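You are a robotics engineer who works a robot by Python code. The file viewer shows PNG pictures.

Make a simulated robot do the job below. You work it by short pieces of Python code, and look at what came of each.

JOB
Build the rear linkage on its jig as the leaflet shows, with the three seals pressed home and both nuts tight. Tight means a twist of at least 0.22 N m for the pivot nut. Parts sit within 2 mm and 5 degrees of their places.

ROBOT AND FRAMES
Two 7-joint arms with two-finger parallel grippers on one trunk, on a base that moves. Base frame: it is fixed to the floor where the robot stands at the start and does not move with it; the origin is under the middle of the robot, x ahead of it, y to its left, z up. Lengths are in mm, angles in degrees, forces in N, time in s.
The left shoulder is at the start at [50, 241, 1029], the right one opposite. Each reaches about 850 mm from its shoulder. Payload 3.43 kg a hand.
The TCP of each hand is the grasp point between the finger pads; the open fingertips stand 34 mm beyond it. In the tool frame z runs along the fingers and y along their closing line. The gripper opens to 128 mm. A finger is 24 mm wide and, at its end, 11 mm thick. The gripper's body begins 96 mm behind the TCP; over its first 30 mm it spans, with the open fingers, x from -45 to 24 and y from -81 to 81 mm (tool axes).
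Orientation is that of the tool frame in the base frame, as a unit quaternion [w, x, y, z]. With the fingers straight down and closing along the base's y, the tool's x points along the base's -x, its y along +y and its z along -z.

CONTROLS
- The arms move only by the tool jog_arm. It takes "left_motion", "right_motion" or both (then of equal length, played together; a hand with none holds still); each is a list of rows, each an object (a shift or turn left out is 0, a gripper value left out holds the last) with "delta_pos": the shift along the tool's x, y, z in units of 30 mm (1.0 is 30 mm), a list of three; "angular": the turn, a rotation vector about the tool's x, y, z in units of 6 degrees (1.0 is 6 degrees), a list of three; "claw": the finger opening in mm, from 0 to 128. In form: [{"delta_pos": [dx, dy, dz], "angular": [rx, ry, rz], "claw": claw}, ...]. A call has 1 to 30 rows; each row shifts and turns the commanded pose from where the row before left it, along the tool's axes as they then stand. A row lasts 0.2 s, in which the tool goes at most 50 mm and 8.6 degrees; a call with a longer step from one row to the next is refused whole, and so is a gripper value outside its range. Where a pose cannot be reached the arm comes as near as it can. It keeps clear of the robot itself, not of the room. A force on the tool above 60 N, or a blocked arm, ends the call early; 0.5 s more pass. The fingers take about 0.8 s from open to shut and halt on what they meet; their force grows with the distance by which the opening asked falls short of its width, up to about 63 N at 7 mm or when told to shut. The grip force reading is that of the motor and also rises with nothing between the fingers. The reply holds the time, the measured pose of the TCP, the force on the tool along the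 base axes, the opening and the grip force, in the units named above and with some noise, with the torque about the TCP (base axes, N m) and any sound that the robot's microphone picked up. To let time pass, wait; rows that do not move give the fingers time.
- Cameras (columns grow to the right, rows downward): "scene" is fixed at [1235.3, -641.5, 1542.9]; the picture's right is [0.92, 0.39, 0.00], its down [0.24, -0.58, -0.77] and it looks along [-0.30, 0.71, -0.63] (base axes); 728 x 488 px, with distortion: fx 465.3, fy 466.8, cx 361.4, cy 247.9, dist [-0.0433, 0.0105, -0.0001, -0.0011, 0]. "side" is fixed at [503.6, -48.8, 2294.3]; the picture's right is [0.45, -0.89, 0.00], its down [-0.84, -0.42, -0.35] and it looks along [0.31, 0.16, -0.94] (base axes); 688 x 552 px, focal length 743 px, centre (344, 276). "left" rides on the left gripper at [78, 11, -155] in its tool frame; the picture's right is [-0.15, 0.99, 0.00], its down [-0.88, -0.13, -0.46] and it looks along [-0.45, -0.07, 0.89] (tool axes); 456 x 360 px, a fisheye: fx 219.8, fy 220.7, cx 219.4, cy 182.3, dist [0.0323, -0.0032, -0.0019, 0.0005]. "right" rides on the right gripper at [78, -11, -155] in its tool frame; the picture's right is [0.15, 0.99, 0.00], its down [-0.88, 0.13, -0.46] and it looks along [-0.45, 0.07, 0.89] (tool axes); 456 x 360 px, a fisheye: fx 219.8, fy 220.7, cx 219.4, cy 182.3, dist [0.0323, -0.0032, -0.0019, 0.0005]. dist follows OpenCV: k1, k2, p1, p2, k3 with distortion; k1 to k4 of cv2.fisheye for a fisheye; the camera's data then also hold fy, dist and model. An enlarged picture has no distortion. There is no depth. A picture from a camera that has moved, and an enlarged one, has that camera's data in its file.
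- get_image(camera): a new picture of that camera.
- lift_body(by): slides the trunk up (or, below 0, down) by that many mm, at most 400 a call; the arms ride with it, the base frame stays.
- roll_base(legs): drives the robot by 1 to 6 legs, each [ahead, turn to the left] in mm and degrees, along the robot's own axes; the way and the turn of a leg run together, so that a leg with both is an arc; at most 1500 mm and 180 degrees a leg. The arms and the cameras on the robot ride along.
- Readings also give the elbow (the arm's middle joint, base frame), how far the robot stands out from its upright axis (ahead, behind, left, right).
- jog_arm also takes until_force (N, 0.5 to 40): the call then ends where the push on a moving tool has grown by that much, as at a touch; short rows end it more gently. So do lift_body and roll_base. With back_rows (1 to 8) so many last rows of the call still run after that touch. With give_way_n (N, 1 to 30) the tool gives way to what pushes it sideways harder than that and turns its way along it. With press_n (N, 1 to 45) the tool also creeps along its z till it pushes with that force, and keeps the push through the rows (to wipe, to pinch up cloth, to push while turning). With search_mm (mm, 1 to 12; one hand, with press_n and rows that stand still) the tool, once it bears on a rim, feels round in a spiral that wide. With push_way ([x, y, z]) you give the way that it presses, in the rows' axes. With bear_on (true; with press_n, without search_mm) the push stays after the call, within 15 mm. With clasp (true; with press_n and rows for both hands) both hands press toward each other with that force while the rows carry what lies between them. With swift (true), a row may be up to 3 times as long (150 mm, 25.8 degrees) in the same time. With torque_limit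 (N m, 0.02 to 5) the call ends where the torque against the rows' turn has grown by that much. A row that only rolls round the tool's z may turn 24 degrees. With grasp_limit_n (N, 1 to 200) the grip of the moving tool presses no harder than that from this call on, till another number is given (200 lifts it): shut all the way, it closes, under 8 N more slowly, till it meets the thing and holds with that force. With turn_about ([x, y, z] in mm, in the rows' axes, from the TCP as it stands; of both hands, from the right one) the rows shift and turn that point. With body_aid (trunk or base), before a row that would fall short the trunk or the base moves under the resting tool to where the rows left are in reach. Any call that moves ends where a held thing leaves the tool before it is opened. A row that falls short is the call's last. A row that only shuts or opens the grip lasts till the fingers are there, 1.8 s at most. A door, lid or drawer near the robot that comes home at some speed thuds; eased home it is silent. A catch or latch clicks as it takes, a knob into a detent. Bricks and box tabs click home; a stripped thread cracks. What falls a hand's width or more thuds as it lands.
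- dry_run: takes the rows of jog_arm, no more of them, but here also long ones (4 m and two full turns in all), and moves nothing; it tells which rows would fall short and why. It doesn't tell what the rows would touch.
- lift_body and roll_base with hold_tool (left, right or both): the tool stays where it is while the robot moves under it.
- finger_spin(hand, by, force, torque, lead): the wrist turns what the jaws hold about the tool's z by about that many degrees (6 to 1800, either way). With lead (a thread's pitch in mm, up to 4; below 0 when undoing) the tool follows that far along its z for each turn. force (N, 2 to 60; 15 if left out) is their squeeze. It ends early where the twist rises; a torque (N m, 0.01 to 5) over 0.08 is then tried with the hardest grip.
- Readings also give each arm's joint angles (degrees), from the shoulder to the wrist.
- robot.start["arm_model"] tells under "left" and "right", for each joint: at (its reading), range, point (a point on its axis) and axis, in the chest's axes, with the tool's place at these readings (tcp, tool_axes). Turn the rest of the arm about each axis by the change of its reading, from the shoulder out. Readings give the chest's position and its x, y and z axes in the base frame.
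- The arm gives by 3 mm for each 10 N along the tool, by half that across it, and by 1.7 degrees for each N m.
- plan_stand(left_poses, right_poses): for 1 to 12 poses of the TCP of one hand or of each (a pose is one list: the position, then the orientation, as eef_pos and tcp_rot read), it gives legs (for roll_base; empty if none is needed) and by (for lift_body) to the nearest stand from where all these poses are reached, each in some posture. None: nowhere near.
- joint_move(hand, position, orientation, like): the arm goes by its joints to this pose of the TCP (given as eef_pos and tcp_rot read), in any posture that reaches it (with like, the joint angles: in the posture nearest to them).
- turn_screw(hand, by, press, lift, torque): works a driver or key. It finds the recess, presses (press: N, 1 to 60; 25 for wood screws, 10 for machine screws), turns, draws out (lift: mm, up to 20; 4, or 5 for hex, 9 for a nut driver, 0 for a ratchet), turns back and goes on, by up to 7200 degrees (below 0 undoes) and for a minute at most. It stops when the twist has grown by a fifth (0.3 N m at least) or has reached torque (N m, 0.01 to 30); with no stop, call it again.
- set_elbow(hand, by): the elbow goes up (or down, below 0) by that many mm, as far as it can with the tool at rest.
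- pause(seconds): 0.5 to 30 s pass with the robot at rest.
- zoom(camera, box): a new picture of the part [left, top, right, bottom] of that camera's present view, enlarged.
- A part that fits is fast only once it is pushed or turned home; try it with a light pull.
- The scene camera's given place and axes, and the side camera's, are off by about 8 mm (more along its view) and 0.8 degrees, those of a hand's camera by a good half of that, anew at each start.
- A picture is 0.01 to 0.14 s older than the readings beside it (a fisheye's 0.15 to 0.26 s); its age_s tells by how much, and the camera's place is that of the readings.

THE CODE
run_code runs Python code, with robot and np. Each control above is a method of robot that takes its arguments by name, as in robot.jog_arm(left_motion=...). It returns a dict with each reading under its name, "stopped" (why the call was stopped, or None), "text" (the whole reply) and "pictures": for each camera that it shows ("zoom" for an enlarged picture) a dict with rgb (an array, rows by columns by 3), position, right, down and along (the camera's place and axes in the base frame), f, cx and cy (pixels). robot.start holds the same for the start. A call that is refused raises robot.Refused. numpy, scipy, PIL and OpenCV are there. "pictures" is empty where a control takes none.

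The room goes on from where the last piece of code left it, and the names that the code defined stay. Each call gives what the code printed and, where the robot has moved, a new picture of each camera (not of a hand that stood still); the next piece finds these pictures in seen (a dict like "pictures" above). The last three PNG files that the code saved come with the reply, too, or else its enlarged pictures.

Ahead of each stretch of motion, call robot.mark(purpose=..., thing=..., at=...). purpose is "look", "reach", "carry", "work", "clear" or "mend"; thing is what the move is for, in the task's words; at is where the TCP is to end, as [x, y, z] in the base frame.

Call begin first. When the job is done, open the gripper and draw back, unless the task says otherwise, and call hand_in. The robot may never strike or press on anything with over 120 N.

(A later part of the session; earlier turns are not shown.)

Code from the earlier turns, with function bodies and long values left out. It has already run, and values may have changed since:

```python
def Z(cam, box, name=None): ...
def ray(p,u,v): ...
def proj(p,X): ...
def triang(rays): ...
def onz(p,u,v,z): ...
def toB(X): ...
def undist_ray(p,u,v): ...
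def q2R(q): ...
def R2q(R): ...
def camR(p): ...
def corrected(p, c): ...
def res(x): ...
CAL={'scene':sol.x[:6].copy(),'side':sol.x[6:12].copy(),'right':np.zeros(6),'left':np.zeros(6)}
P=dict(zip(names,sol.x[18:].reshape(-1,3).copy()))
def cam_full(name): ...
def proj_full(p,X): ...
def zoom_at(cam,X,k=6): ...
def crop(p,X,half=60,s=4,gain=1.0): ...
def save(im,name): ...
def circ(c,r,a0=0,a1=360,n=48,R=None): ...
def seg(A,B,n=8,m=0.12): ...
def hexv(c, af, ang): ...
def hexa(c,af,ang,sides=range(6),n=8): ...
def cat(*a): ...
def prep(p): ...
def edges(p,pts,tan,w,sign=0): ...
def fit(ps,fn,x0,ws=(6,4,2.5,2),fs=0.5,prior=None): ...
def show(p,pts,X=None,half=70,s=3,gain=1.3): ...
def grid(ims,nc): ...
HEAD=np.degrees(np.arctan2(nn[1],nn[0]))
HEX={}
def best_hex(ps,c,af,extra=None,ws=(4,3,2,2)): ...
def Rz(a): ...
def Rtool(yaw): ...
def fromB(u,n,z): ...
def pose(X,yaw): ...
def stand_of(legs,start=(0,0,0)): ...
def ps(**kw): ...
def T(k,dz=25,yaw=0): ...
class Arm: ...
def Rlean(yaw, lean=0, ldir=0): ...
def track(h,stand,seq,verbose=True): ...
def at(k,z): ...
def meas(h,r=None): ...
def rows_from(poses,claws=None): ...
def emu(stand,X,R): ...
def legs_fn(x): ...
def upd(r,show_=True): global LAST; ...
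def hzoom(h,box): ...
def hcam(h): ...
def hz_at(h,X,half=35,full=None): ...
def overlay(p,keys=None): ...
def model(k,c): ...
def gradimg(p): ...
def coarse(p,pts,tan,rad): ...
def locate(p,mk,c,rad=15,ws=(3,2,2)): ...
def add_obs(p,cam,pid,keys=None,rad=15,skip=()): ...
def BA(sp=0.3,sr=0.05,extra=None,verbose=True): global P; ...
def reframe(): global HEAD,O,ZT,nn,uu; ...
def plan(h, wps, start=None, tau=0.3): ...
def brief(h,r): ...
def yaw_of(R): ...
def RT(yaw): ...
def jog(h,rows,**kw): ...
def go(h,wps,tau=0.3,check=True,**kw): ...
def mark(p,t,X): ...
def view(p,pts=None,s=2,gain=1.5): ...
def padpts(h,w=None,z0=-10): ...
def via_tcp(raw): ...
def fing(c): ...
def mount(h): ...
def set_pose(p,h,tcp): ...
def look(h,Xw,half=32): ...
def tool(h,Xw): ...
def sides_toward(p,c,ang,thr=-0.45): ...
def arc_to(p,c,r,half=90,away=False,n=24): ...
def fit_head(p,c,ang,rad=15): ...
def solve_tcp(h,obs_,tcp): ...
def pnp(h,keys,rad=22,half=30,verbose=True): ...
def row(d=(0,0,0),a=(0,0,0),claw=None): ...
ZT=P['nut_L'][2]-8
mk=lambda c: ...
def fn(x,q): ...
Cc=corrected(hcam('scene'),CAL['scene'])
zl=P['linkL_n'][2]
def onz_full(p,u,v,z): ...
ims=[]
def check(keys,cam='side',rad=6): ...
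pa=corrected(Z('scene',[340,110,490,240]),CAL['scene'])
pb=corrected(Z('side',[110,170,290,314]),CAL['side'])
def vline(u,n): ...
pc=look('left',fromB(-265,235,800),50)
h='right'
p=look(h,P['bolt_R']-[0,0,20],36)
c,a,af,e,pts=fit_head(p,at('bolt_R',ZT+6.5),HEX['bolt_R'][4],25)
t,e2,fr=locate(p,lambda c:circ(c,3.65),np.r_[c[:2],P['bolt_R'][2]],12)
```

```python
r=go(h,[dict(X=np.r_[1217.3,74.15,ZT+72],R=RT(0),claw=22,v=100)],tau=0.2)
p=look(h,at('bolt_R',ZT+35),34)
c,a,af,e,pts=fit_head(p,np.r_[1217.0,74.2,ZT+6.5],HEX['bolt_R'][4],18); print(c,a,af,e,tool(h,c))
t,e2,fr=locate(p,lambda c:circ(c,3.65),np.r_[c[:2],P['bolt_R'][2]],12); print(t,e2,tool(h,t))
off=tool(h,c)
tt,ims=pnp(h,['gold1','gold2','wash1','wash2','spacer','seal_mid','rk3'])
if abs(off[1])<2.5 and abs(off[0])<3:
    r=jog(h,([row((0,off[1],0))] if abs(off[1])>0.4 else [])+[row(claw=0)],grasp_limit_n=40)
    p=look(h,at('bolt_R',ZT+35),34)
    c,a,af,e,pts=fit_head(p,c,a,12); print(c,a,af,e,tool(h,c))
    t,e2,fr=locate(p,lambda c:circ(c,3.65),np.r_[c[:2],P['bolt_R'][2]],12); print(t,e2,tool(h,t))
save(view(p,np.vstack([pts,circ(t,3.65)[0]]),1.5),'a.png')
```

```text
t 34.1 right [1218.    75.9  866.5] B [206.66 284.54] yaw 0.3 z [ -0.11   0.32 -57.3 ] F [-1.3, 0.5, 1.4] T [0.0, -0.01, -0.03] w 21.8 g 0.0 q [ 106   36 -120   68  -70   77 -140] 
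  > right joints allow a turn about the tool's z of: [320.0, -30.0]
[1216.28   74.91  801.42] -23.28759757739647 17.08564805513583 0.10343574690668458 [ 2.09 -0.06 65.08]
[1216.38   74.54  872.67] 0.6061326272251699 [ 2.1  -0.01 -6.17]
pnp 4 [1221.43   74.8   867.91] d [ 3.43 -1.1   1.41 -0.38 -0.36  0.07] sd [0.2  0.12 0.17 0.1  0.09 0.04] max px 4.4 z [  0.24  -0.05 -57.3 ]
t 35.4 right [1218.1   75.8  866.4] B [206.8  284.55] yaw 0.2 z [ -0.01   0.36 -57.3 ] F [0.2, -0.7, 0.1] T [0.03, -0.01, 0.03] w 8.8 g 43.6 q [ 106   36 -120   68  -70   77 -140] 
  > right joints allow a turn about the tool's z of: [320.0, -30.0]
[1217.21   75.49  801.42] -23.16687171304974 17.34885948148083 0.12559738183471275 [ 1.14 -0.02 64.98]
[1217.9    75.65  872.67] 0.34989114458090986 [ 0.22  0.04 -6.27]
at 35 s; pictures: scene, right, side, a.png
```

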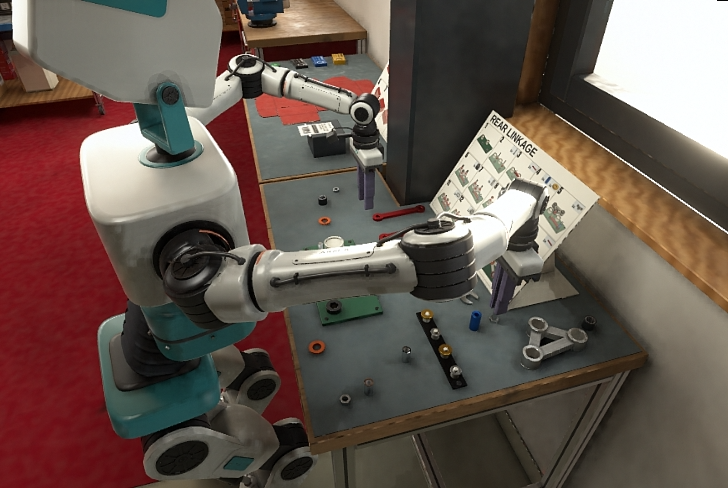

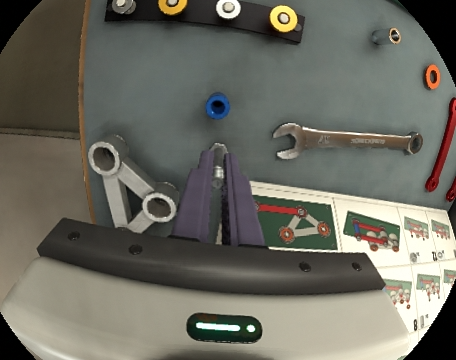

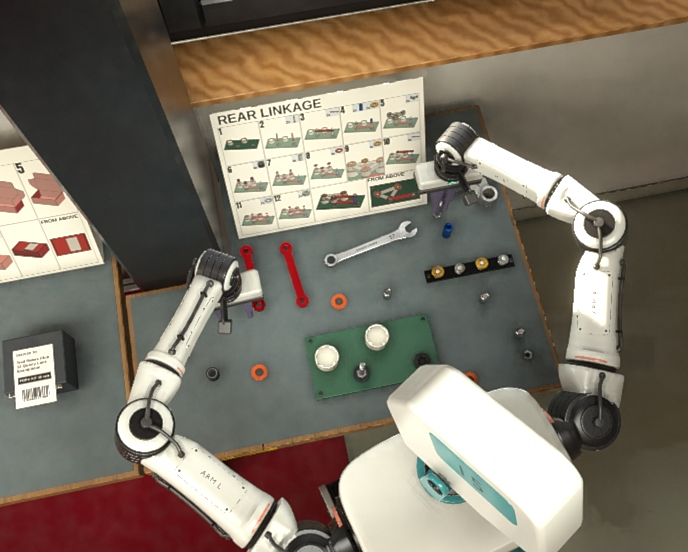

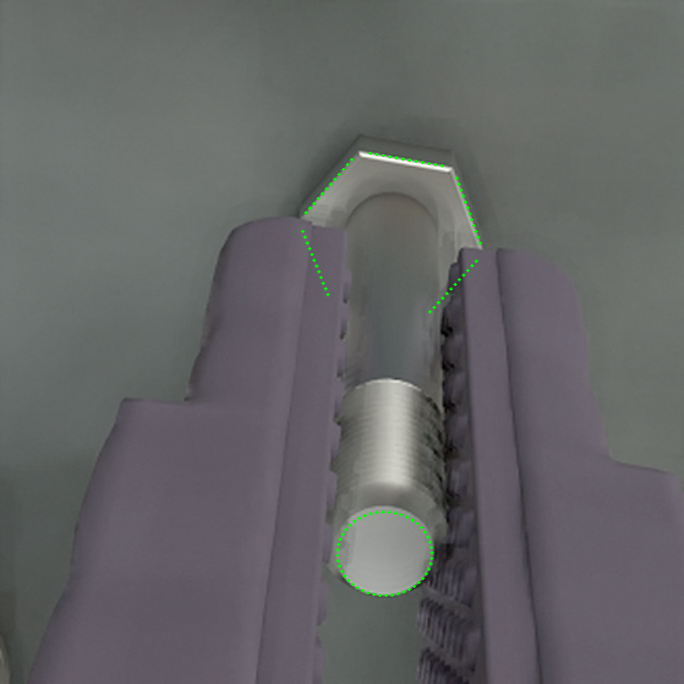

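```python
X,R=meas(h); headR=tool(h,c)
mark('carry','right bolt',at('sockQ',883))
r=go(h,[dict(X=X+[0,0,75],v=140),dict(X=at('sockQ',945),R=RT(-28.1),v=220),dict(X=at('sockQ',895),v=110)])
t,ims=pnp(h,['seal_R','seal_mid','cupA','cupB','gold1','gold2'])
p=look(h,P['sockQ']+[0,0,8],34); raw=p['raw']; p=dict(set_pose(raw,h,t),raw=raw)
mk=lambda c:cat(arc_to(p,c,17.0,95,n=40),hexa(c,17.76,HEAD+30,sides_toward(p,c,HEAD+30,0.4)))
cs,e,fr=locate(p,mk,P['sockQ'],15); print('socket',cs,cs-P['sockQ'],e,fr)
c0=t[0]+t[1]@[1.0,0,65.6]; ang=HEAD+30
def fn(x,q): return hexa(np.r_[x[:2],c0[2]],16.9,x[2],sides_toward(q,c0,ang,0.2),n=12)
c1,e,fr=locate(p,lambda c:fn(np.r_[c[:2],ang],p),c0,8)
x,e,n=fit(p,fn,np.r_[c1[:2],ang],ws=(3,2,2)); ch=np.r_[x[:2],c0[2]]; print(x,ang,e,'in tool',(ch-t[0])@t[1],'to socket (tool)',(cs-ch)@t[1])
ps_=zoom_at('scene',P['sockQ']+[0,0,15])
save(grid([view(p,np.vstack([mk(cs)[0],fn(x,p)[0]]),2),show(ps_,np.vstack([hexa(ch,16.9,x[2])[0],circ(cs,17)[0]]),P['sockQ']+[0,0,10],75,6,1.6)],2),'a.png')
save(grid(ims,3),'b.png')
```

```text
t 39.1 right [898.2 -36.6 895.3] B [ 95.73 -35.81] yaw -27.8 z [ -0.07  -0.47 -57.3 ] F [0.4, 0.3, -0.7] T [0.01, -0.01, -0.03] w 8.7 g 43.7 q [ 128   30 -119  133  -69   63  -49] 
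  > right joints allow a turn about the tool's z of: [250.0, -130.0]
pnp 3 [902.08 -37.04 893.89] d [ 3.88 -0.44 -1.41  0.09 -0.07 -0.1 ] sd [0.42 0.56 0.38 0.19 0.18 0.07] max px 0.7 z [ -0.01  -0.38 -57.3 ]
socket [899.84 -35.89 816.02] [0.25 0.16 0.  ] 0.2547234018112857 0.9821428571428571
[900.86 -37.46  68.86] 68.48140862695735 0.4734986332527341 in tool [ 1.18  0.23 65.6 ] to socket (tool) [ 0.7   1.82 12.26]
at 39 s; pictures: scene, right, side, a.png, b.png
```

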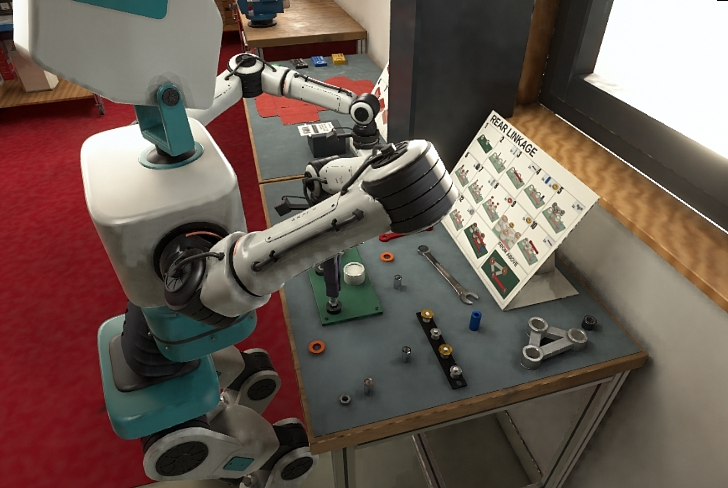

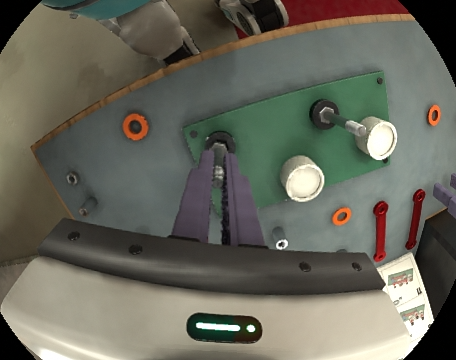

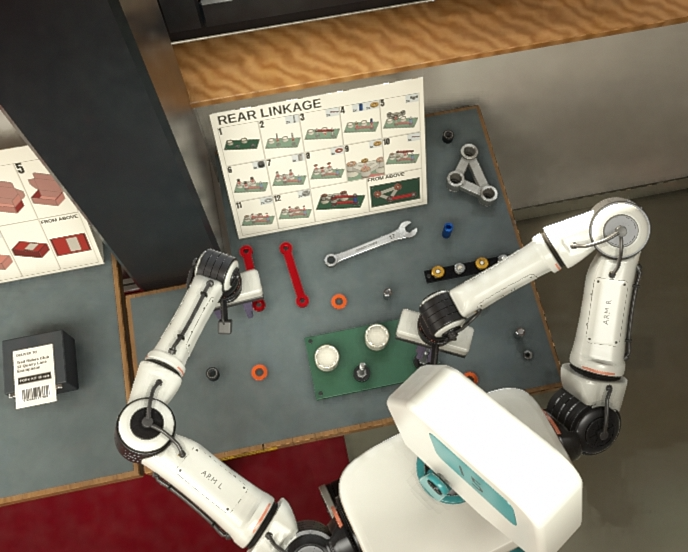

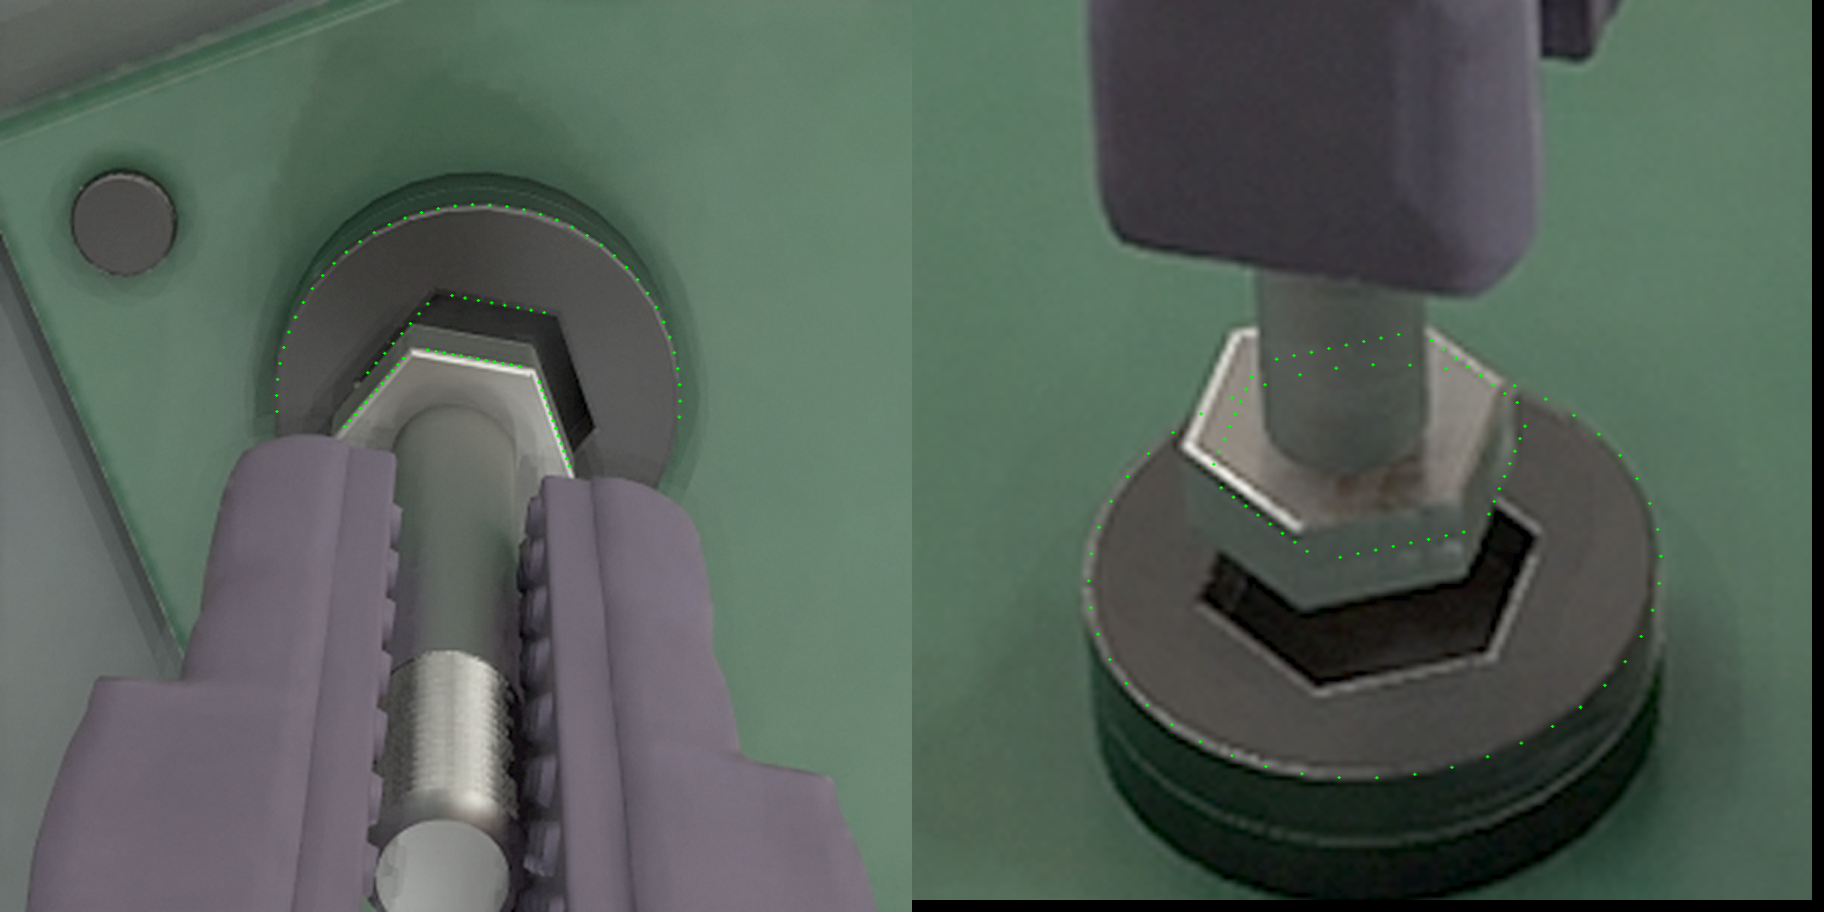

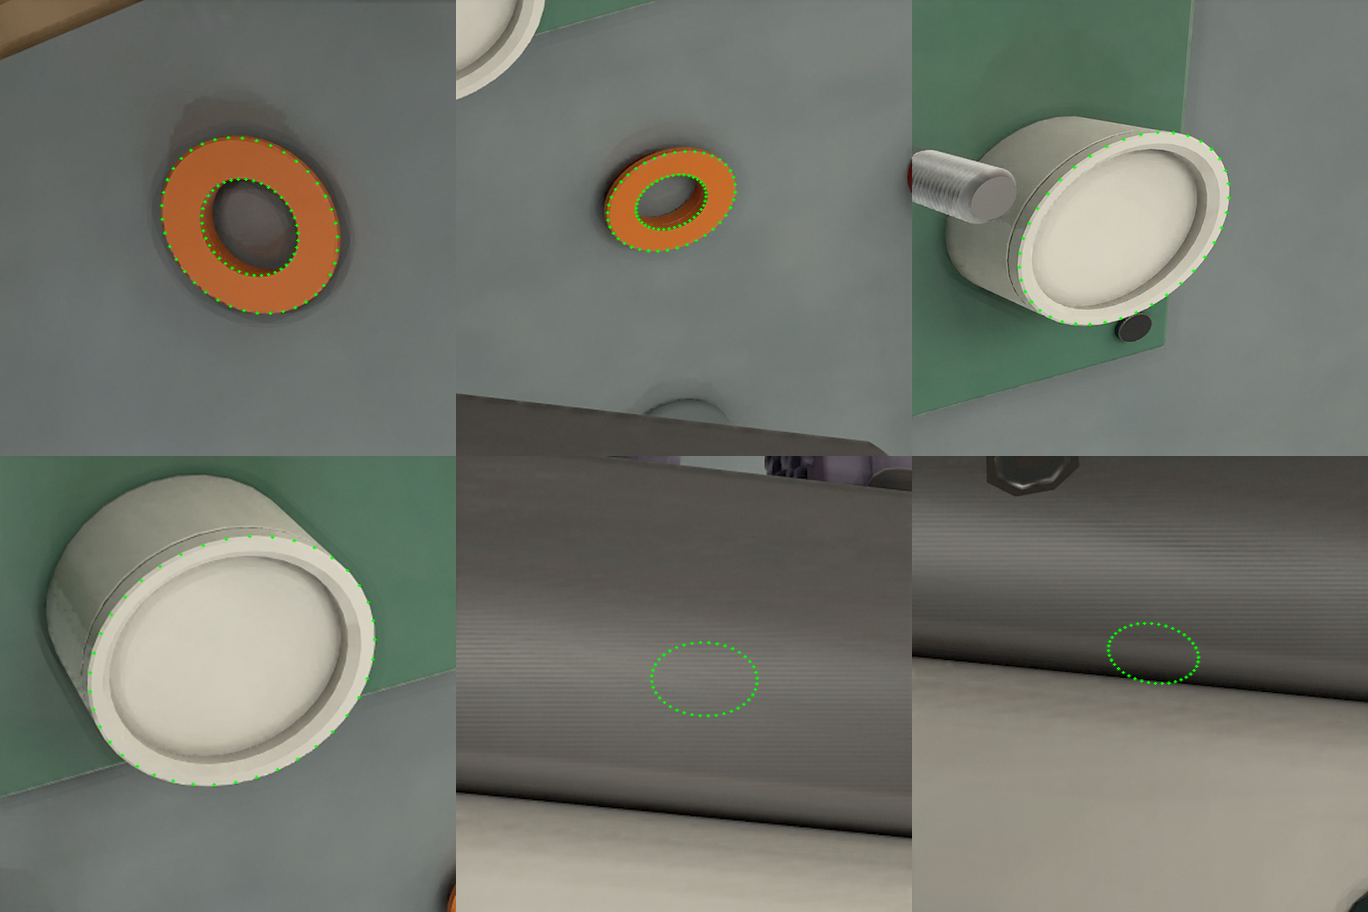

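```python
def fn(x,q): return hexa(x[:3],16.8,x[3],sides_toward(q,c0,ang,-0.1 if q is ps_ else 0.2),n=12)
cs2,e,fr=locate(ps_,lambda c:cat(arc_to(ps_,c,17.0,110,n=40)),P['sockQ'],4); print('socket scene',cs2-P['sockQ'],e,fr)
c2,e2,fr=locate(ps_,lambda c:fn(np.r_[c,ang],ps_),ch,9)
c3,er=triang([ray(p,*proj(p,ch)),ray(ps_,*proj(ps_,c2))]); print(c3,er)
x,e,n=fit([p,ps_],fn,np.r_[c3,ang],ws=(3,2,2)); print(x,ang,e,'in tool',(x[:3]-t[0])@t[1],'to socket (tool)',(cs-x[:3])@t[1])
save(grid([view(p,np.vstack([mk(cs)[0],fn(x,p)[0]]),1.5),show(ps_,np.vstack([fn(x,ps_)[0],circ(cs2,17)[0]]),P['sockQ']+[0,0,10],68,5,1.6)],2),'a.png')
```

```text
socket scene [0.08 0.   0.  ] 0.24714649748437179 1.0
[900.95 -37.98 825.49] [np.float64(1.1062545694503134), np.float64(1.1062545694503545)]
[900.09 -38.34 824.67  68.82] 68.48140862695735 0.10644675912959328 in tool [ 2.11 -0.46 69.22] to socket (tool) [-0.22  2.51  8.64]
at 39 s; pictures: a.png
```

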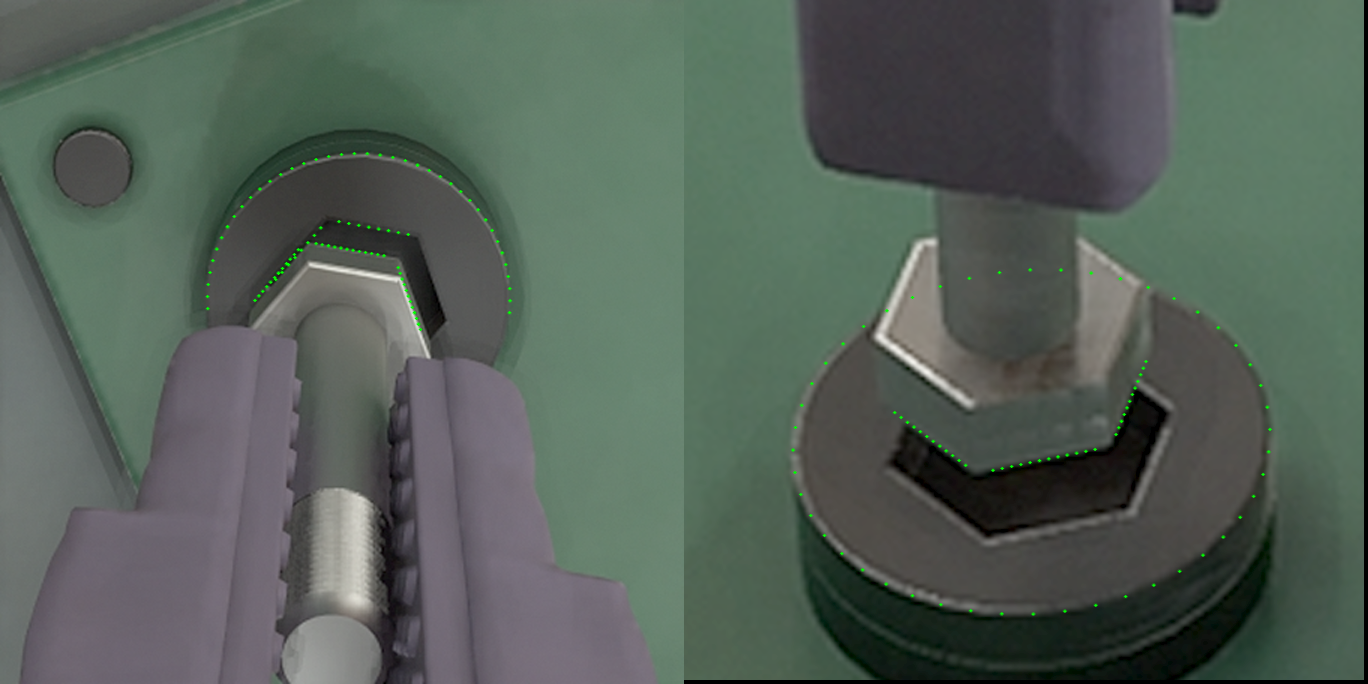

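```python
z0=meas(h)[0][2]
r=jog(h,[row((-0.2,2.25,3),(0,0,0.3)),row((0,0,3))]+[row((0,0,2))]*6,until_force=5)
print(z0-meas(h)[0][2])
ps_=zoom_at('scene',P['sockQ']+[0,0,15]); p=look(h,P['sockQ']+[0,0,8],34)
save(grid([view(p,None,1.5),crop(ps_,P['sockQ']+[0,0,10],85,4,1.6)[0]],2),'a.png')
```

```text
t 41.2 right [899.7 -33.1 881.2] B [ 93.92 -32.46] yaw -28.4 z [  0.14  -0.33 -57.3 ] F [-0.4, -0.7, 0.5] T [-0.04, -0.04, 0.04] w 8.7 g 43.6 q [ 127   29 -121  133  -71   61  -48] STOP stopped in row 8 (right hand): the force on the tool changed by as much as was asked; the commanded pose now lies on the row's line, as far along as the tool got
  > right joints allow a turn about the tool's z of: [250.0, -130.0]
  > stopped in row 8 (right hand): the force on the tool changed by as much as was asked; the commanded pose now lies on the row's line, as far along as the tool got
14.099999999999909
at 41 s; pictures: scene, right, side, a.png
```

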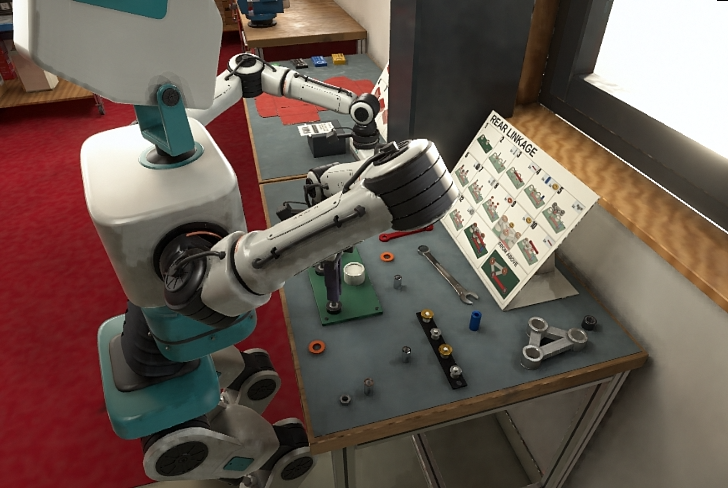

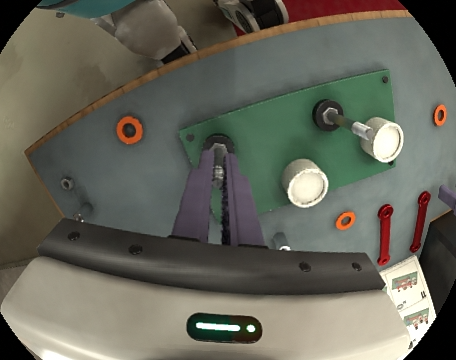

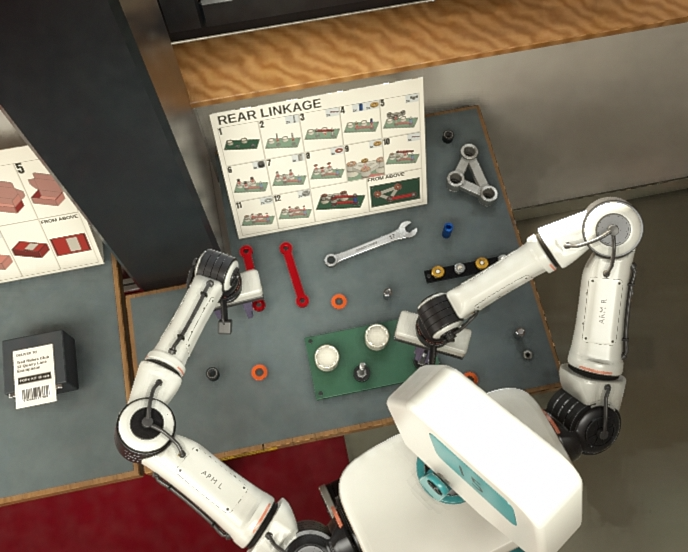

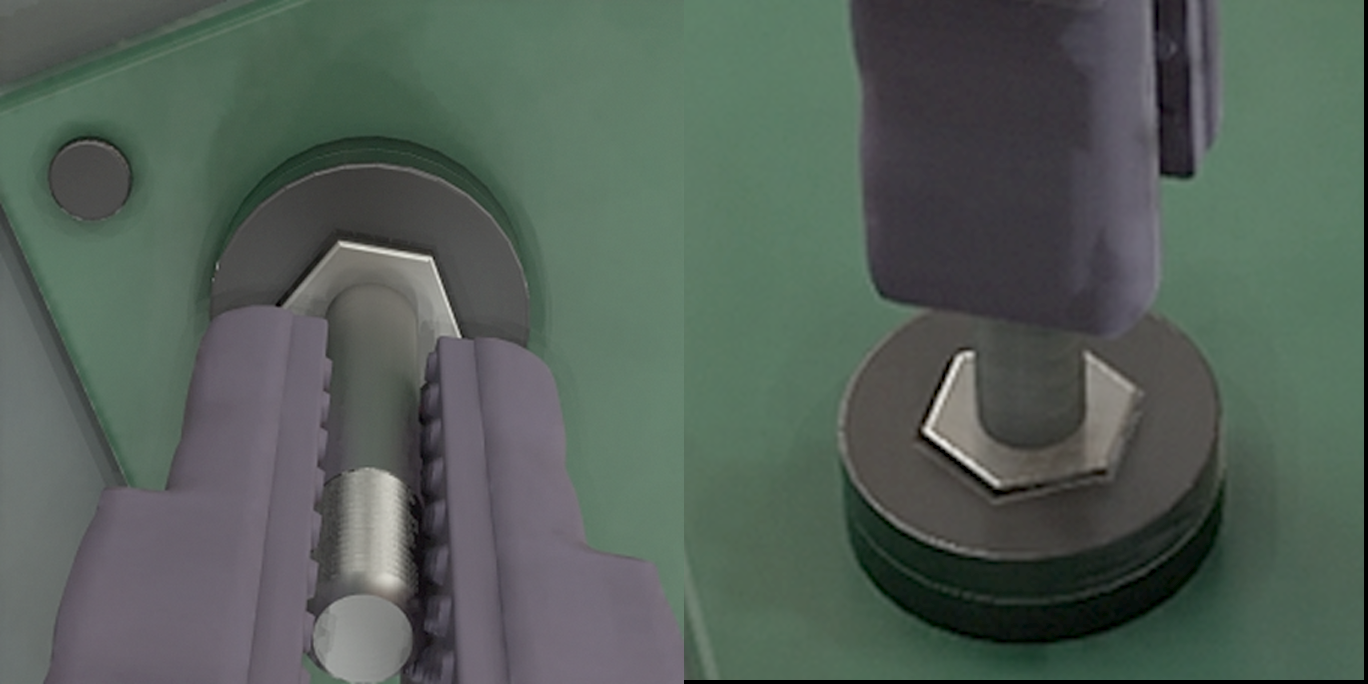

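```python
X,R=meas(h)
mark('clear','right bolt',at('spacer',886))
jog(h,[row(claw=24)])
r=go(h,[dict(X=X+[0,0,68],v=130),dict(X=at('spacer',935),R=RT(0),claw=38,v=220),dict(X=at('spacer',886),v=150)])
ims=[];TIP={}
for k in ['sockP','sockQ']:
    c=at(k,888.3); ps2=[zoom_at('side',c),zoom_at('scene',c)]
    x,e,n=fit(ps2,lambda x,q:cat(circ(x[:3],3.65),arc_to(q,x[:3]-[0,0,1.6],4.95,70,True,12)),c,ws=(4,3,2,2)); print(k,x-P[k],e,n); TIP[k]=x
    ims+=[show(q,circ(x,3.65,n=20)[0],x,40,5) for q in ps2]
save(grid(ims,4),'a.png')
```

```text
t 42.0 right [899.7 -33.1 881.2] B [ 93.92 -32.46] yaw -28.4 z [  0.14  -0.33 -57.3 ] F [-0.1, -0.4, 0.2] T [0.03, 0.03, 0.01] w 23.8 g 0.0 q [ 127   29 -121  133  -71   61  -48] 
  > right joints allow a turn about the tool's z of: [250.0, -130.0]
t 45.0 right [1189.    35.3  885.9] B [220.4  236.57] yaw -0.1 z [ -0.29   0.14 -57.3 ] F [-0.5, 0.0, 0.0] T [-0.01, 0.0, 0.02] w 37.8 g 0.1 q [ 112   44 -120   84  -72   78 -133] 
  > right joints allow a turn about the tool's z of: [310.0, -40.0]
sockP [ 0.13  0.2  72.7 ] 0.2721380970950897 111
sockQ [ 0.12 -0.07 73.12] 0.3110049428885427 74
at 45 s; pictures: scene, right, side, a.png
```

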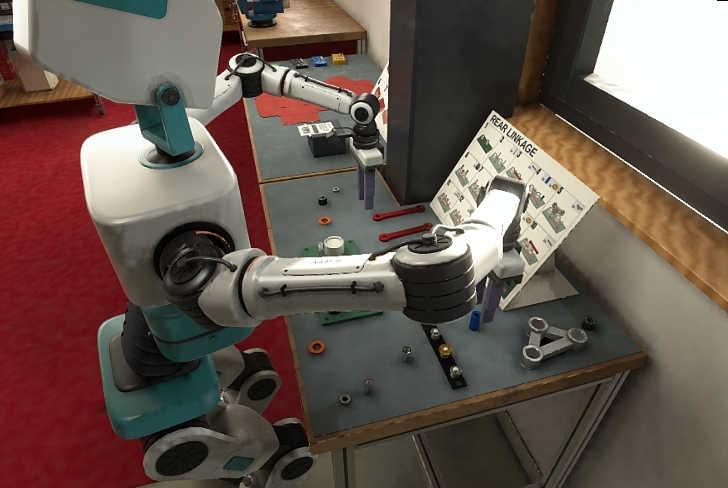

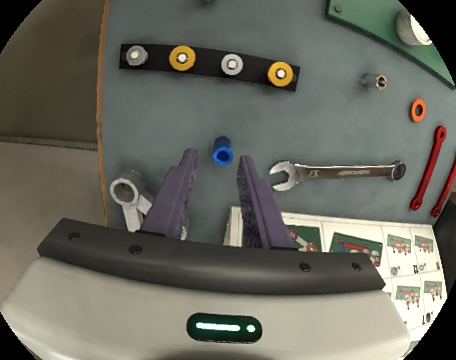

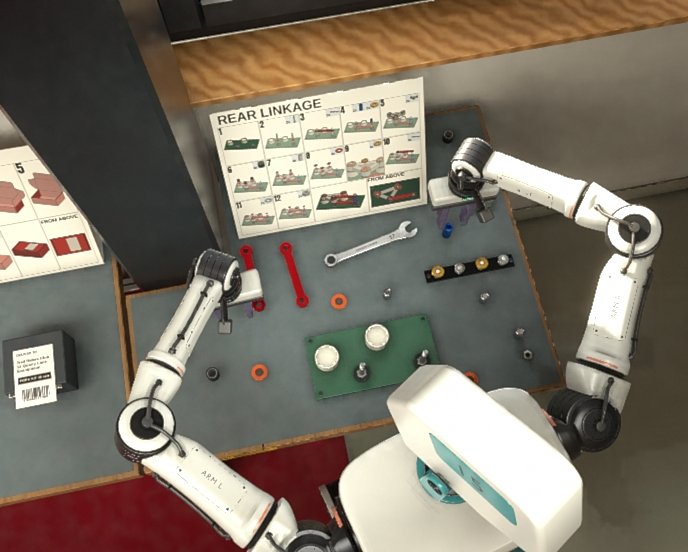

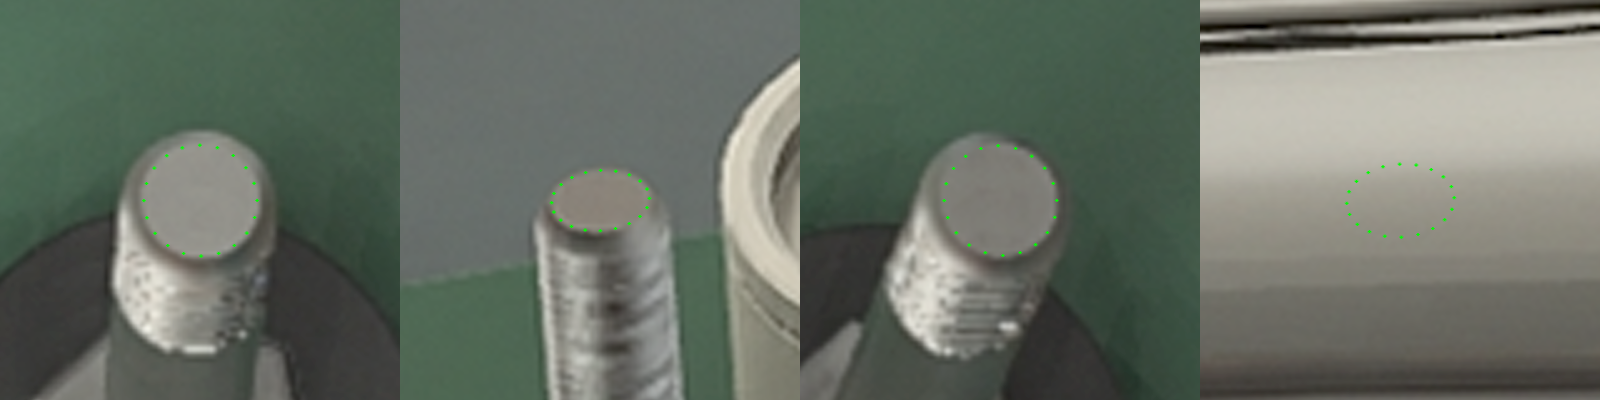

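```python
TIP['sockQ'][2]=TIP['sockP'][2]
h='left'
d=P['linkL_f']-P['linkL_n']; d/=np.linalg.norm(d); yl=np.degrees(np.arctan2(d[1],d[0]))-HEAD
g=P['linkL_n']+42*d
mark('reach','lower link',np.r_[g[:2],ZT+35.5])
r=go(h,[dict(X=np.r_[g[:2],ZT+52],R=RT(yl),claw=34,v=130)])
def linkmodel(c,ang,p,z=None,ends=(0,1),bar=True,L=125.9):
    # c: centre of eye 0 (top face); silhouettes and hole edges
    d=np.array([np.cos(np.radians(ang)),np.sin(np.radians(ang)),0]);out=[]
    for e_ in ends:
        ce=c+d*L*e_
        out+=[arc_to(p,ce-[0,0,0.4],5.4,70,False,14),arc_to(p,ce-[0,0,0.6],5.4,50,True,10)]
        pts,tn=arc_to(p,ce-[0,0,0.3],14.0,85,True,30); k=(pts-ce)@d*(1-2*e_)<9.5; out.append((pts[k],tn[k]))
        pts,tn=arc_to(p,ce-[0,0,7.4],14.0,85,False,30); k=(pts-ce)@d*(1-2*e_)<9.5; out.append((pts[k],tn[k]))
    return cat(*out)
t,ims=pnp(h,['seal_L','seal_mid','bear_L1','bear_L2','nut_L','scr1'])
ps2=[look(h,P['linkL_n'],32),look(h,P['linkL_f'],32)]; ps2=[dict(set_pose(q['raw'],h,t),raw=q['raw']) for q in ps2]
save(grid([view(q,np.vstack([model('link',P[k])[0]]),1.5) for q,k in zip(ps2,['linkL_n','linkL_f'])],2),'a.png')
```

```text
t 46.8 left [887.8 350.7 847.5] B [-213.92  197.05] yaw 3.1 z [  0.    0.  -57.3] F [0.0, 0.8, 0.3] T [0.0, 0.0, -0.03] w 33.9 g 0.0 q [  98   16 -109   59  105  -80   29] 
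  > left joints allow a turn about the tool's z of: [200.0, -150.0]
numpy/_core/fromnumeric.py:3860: RuntimeWarning: Mean of empty slice.
  return _methods._mean(a, axis=axis, dtype=dtype,
numpy/_core/_methods.py:144: RuntimeWarning: invalid value encountered in scalar divide
  ret = ret.dtype.type(ret / rcount)
pnp 2 [890.69 352.1  846.49] d [ 2.89  1.4  -1.01 -0.01 -0.04 -0.08] sd [0.37 0.64 0.65 0.24 0.25 0.08] max px 0.0 z [  0.04  -0.01 -57.3 ]
at 47 s; pictures: scene, left, side, a.png
```

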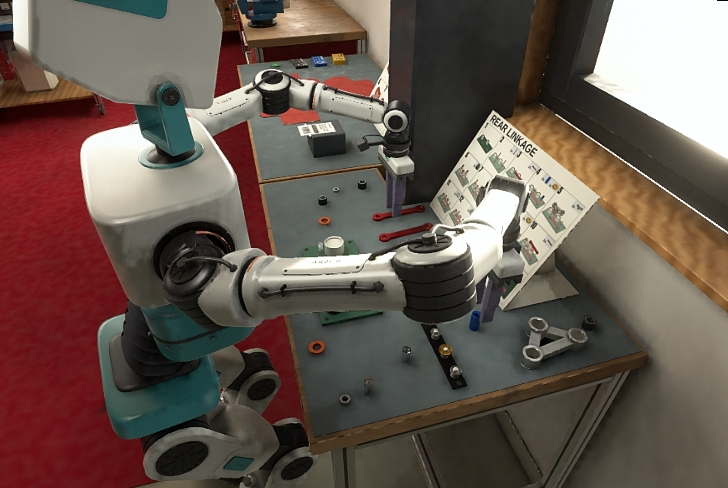

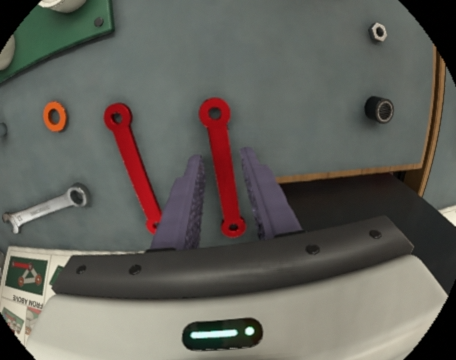

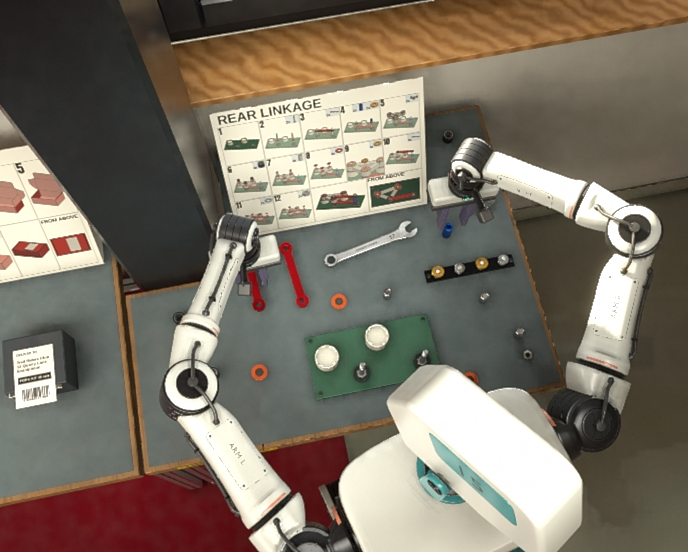

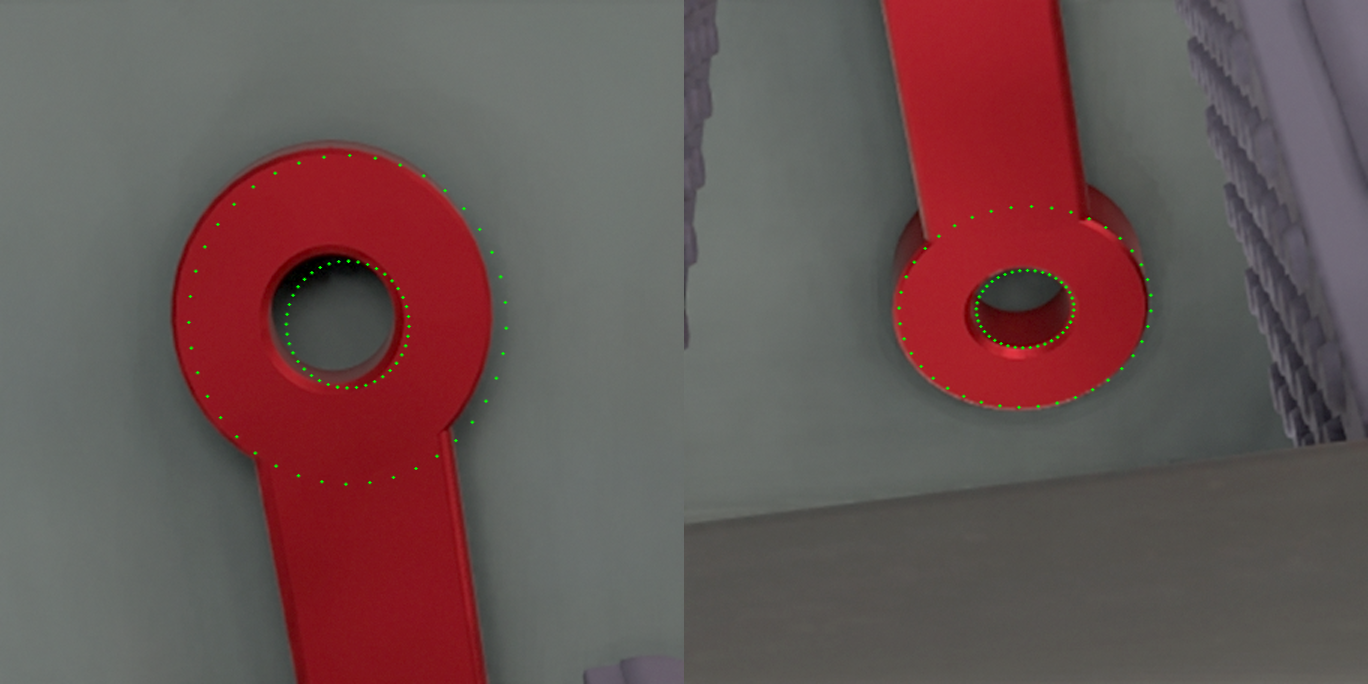

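```python
LL=125.85
def eye_sil(p,ce,dbar,up=np.array([0,0,1.])):
    v=p['position']-ce; tn=np.linalg.norm(v[:2])/v[2]
    hh=np.degrees(np.arccos(min(0.95,6.4*tn/2/5.4)))-8
    out=[arc_to(p,ce-up*0.8,5.4,hh,False,14),arc_to(p,ce-up*7.2,5.4,hh,True,14)]
    for dz,away in ((0.5,True),(7.5,False)):
        pts,t_=arc_to(p,ce-up*dz,14.0,88,away,30); keep=[i for i in range(30)]
        out.append((pts,t_))
    return cat(*out)
def link_fit(ps2,c0,ang,freez=True,tilt=False,ws=(8,5,3,2),skip=None):
    c0=np.array(c0,float)
    def eyes(x):
        d=np.array([np.cos(np.radians(x[3])),np.sin(np.radians(x[3])),np.radians(x[4])]); return [x[:3],x[:3]+LL*d],d
    x0=np.r_[c0,ang,0]; es,d=eyes(x0); masks={}
    for q,i in ps2:
        pts,_=eye_sil(q,es[i],d); m=(pts-es[i])@d*(1-2*i)<7.5
        if skip: m&=~skip(q,i,pts)
        masks[id(q)]=(i,m)
    def fn(x,q):
        i,m=masks[id(q)]; es,d=eyes(x); pts,tn=eye_sil(q,es[i],d); return pts[m],tn[m]
    x,e,n=fit([q for q,i in ps2],fn,x0,ws=ws,prior=lambda y:np.r_[(y[2]-c0[2])/(3 if freez else 0.01),y[4]/(2 if tilt else 0.001)])
    return eyes(x)[0],x,e,[view(q,fn(x,q)[0],1.5) for q,i in ps2]
ps2=[look(h,P['linkL_n'],32),look(h,P['linkL_f'],32)]
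cn,e,fr=locate(ps2[0],lambda c:model('link',c),np.r_[P['linkL_n'][:2],ZT+8],40); cf,e,fr=locate(ps2[1],lambda c:model('link',c),np.r_[P['linkL_f'][:2],ZT+8],30)
a0=np.degrees(np.arctan2(*(cf-cn)[1::-1]))
es,x,e,ims=link_fit([(ps2[0],0),(ps2[1],1)],cn,a0); print(x,e,x[3]-HEAD,ZT+8,[tool(h,c) for c in es])
save(grid(ims,2),'a.png')
```

```text
[854.92 321.52 805.14  41.82  -0.  ] 0.26990666473783664 3.3420961489834156 802.9152532477591 [array([43.97, -0.01, 42.36]), array([-81.88,   0.53,  42.36])]
at 47 s; pictures: a.png
```

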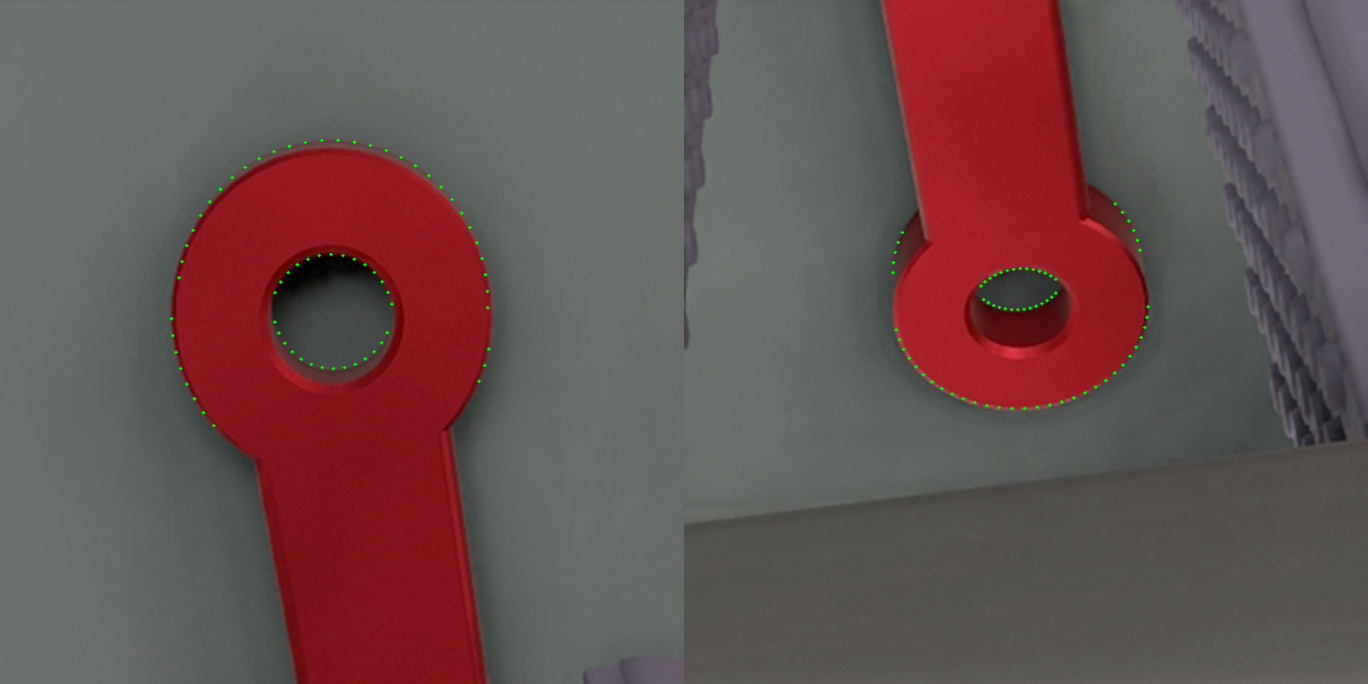

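```python
r=jog(h,[row((0,0.2,4),(0,0,-0.2)),row((0,0,5)),row((0,0,4)),row((0,0,2.4))],until_force=4)
ps2=[look(h,P['linkL_n'],32),look(h,P['linkL_f'],32)]
es,x,e,ims=link_fit([(ps2[0],0),(ps2[1],1)],x[:3],x[3],ws=(12,8,5,3,2)); print(x,e,[tool(h,c) for c in es])
if not r['stopped'] and tool(h,es[0])[2]<30:
    r=jog(h,[row(claw=0)],grasp_limit_n=50)
    ps2=[look(h,P['linkL_n'],32),look(h,P['linkL_f'],32)]
    es,x,e,ims=link_fit([(ps2[0],0),(ps2[1],1)],x[:3],x[3],ws=(5,3,2),skip=lambda q,i,pts:(i==1)&(np.abs(tool(h,pts)[:,1]+3)>9)); print(x,e,[tool(h,c) for c in es])
save(grid(ims,2),'a.png')
```

```text
t 47.8 left [888.3 351.9 833.8] B [-214.55  198.19] yaw 3.1 z [  0.07   0.15 -57.3 ] F [-1.0, 0.5, 3.9] T [-0.07, 0.01, -0.05] w 33.8 g 0.1 q [  96   16 -109   58  104  -79   29] 
  > left joints allow a turn about the tool's z of: [200.0, -150.0]
[855.42 321.79 803.55  41.77  -0.  ] 0.299033283578365 [array([44.66, -0.73, 30.14]), array([-81.19,  -0.33,  30.46])]
at 48 s; pictures: scene, left, side, a.png
```

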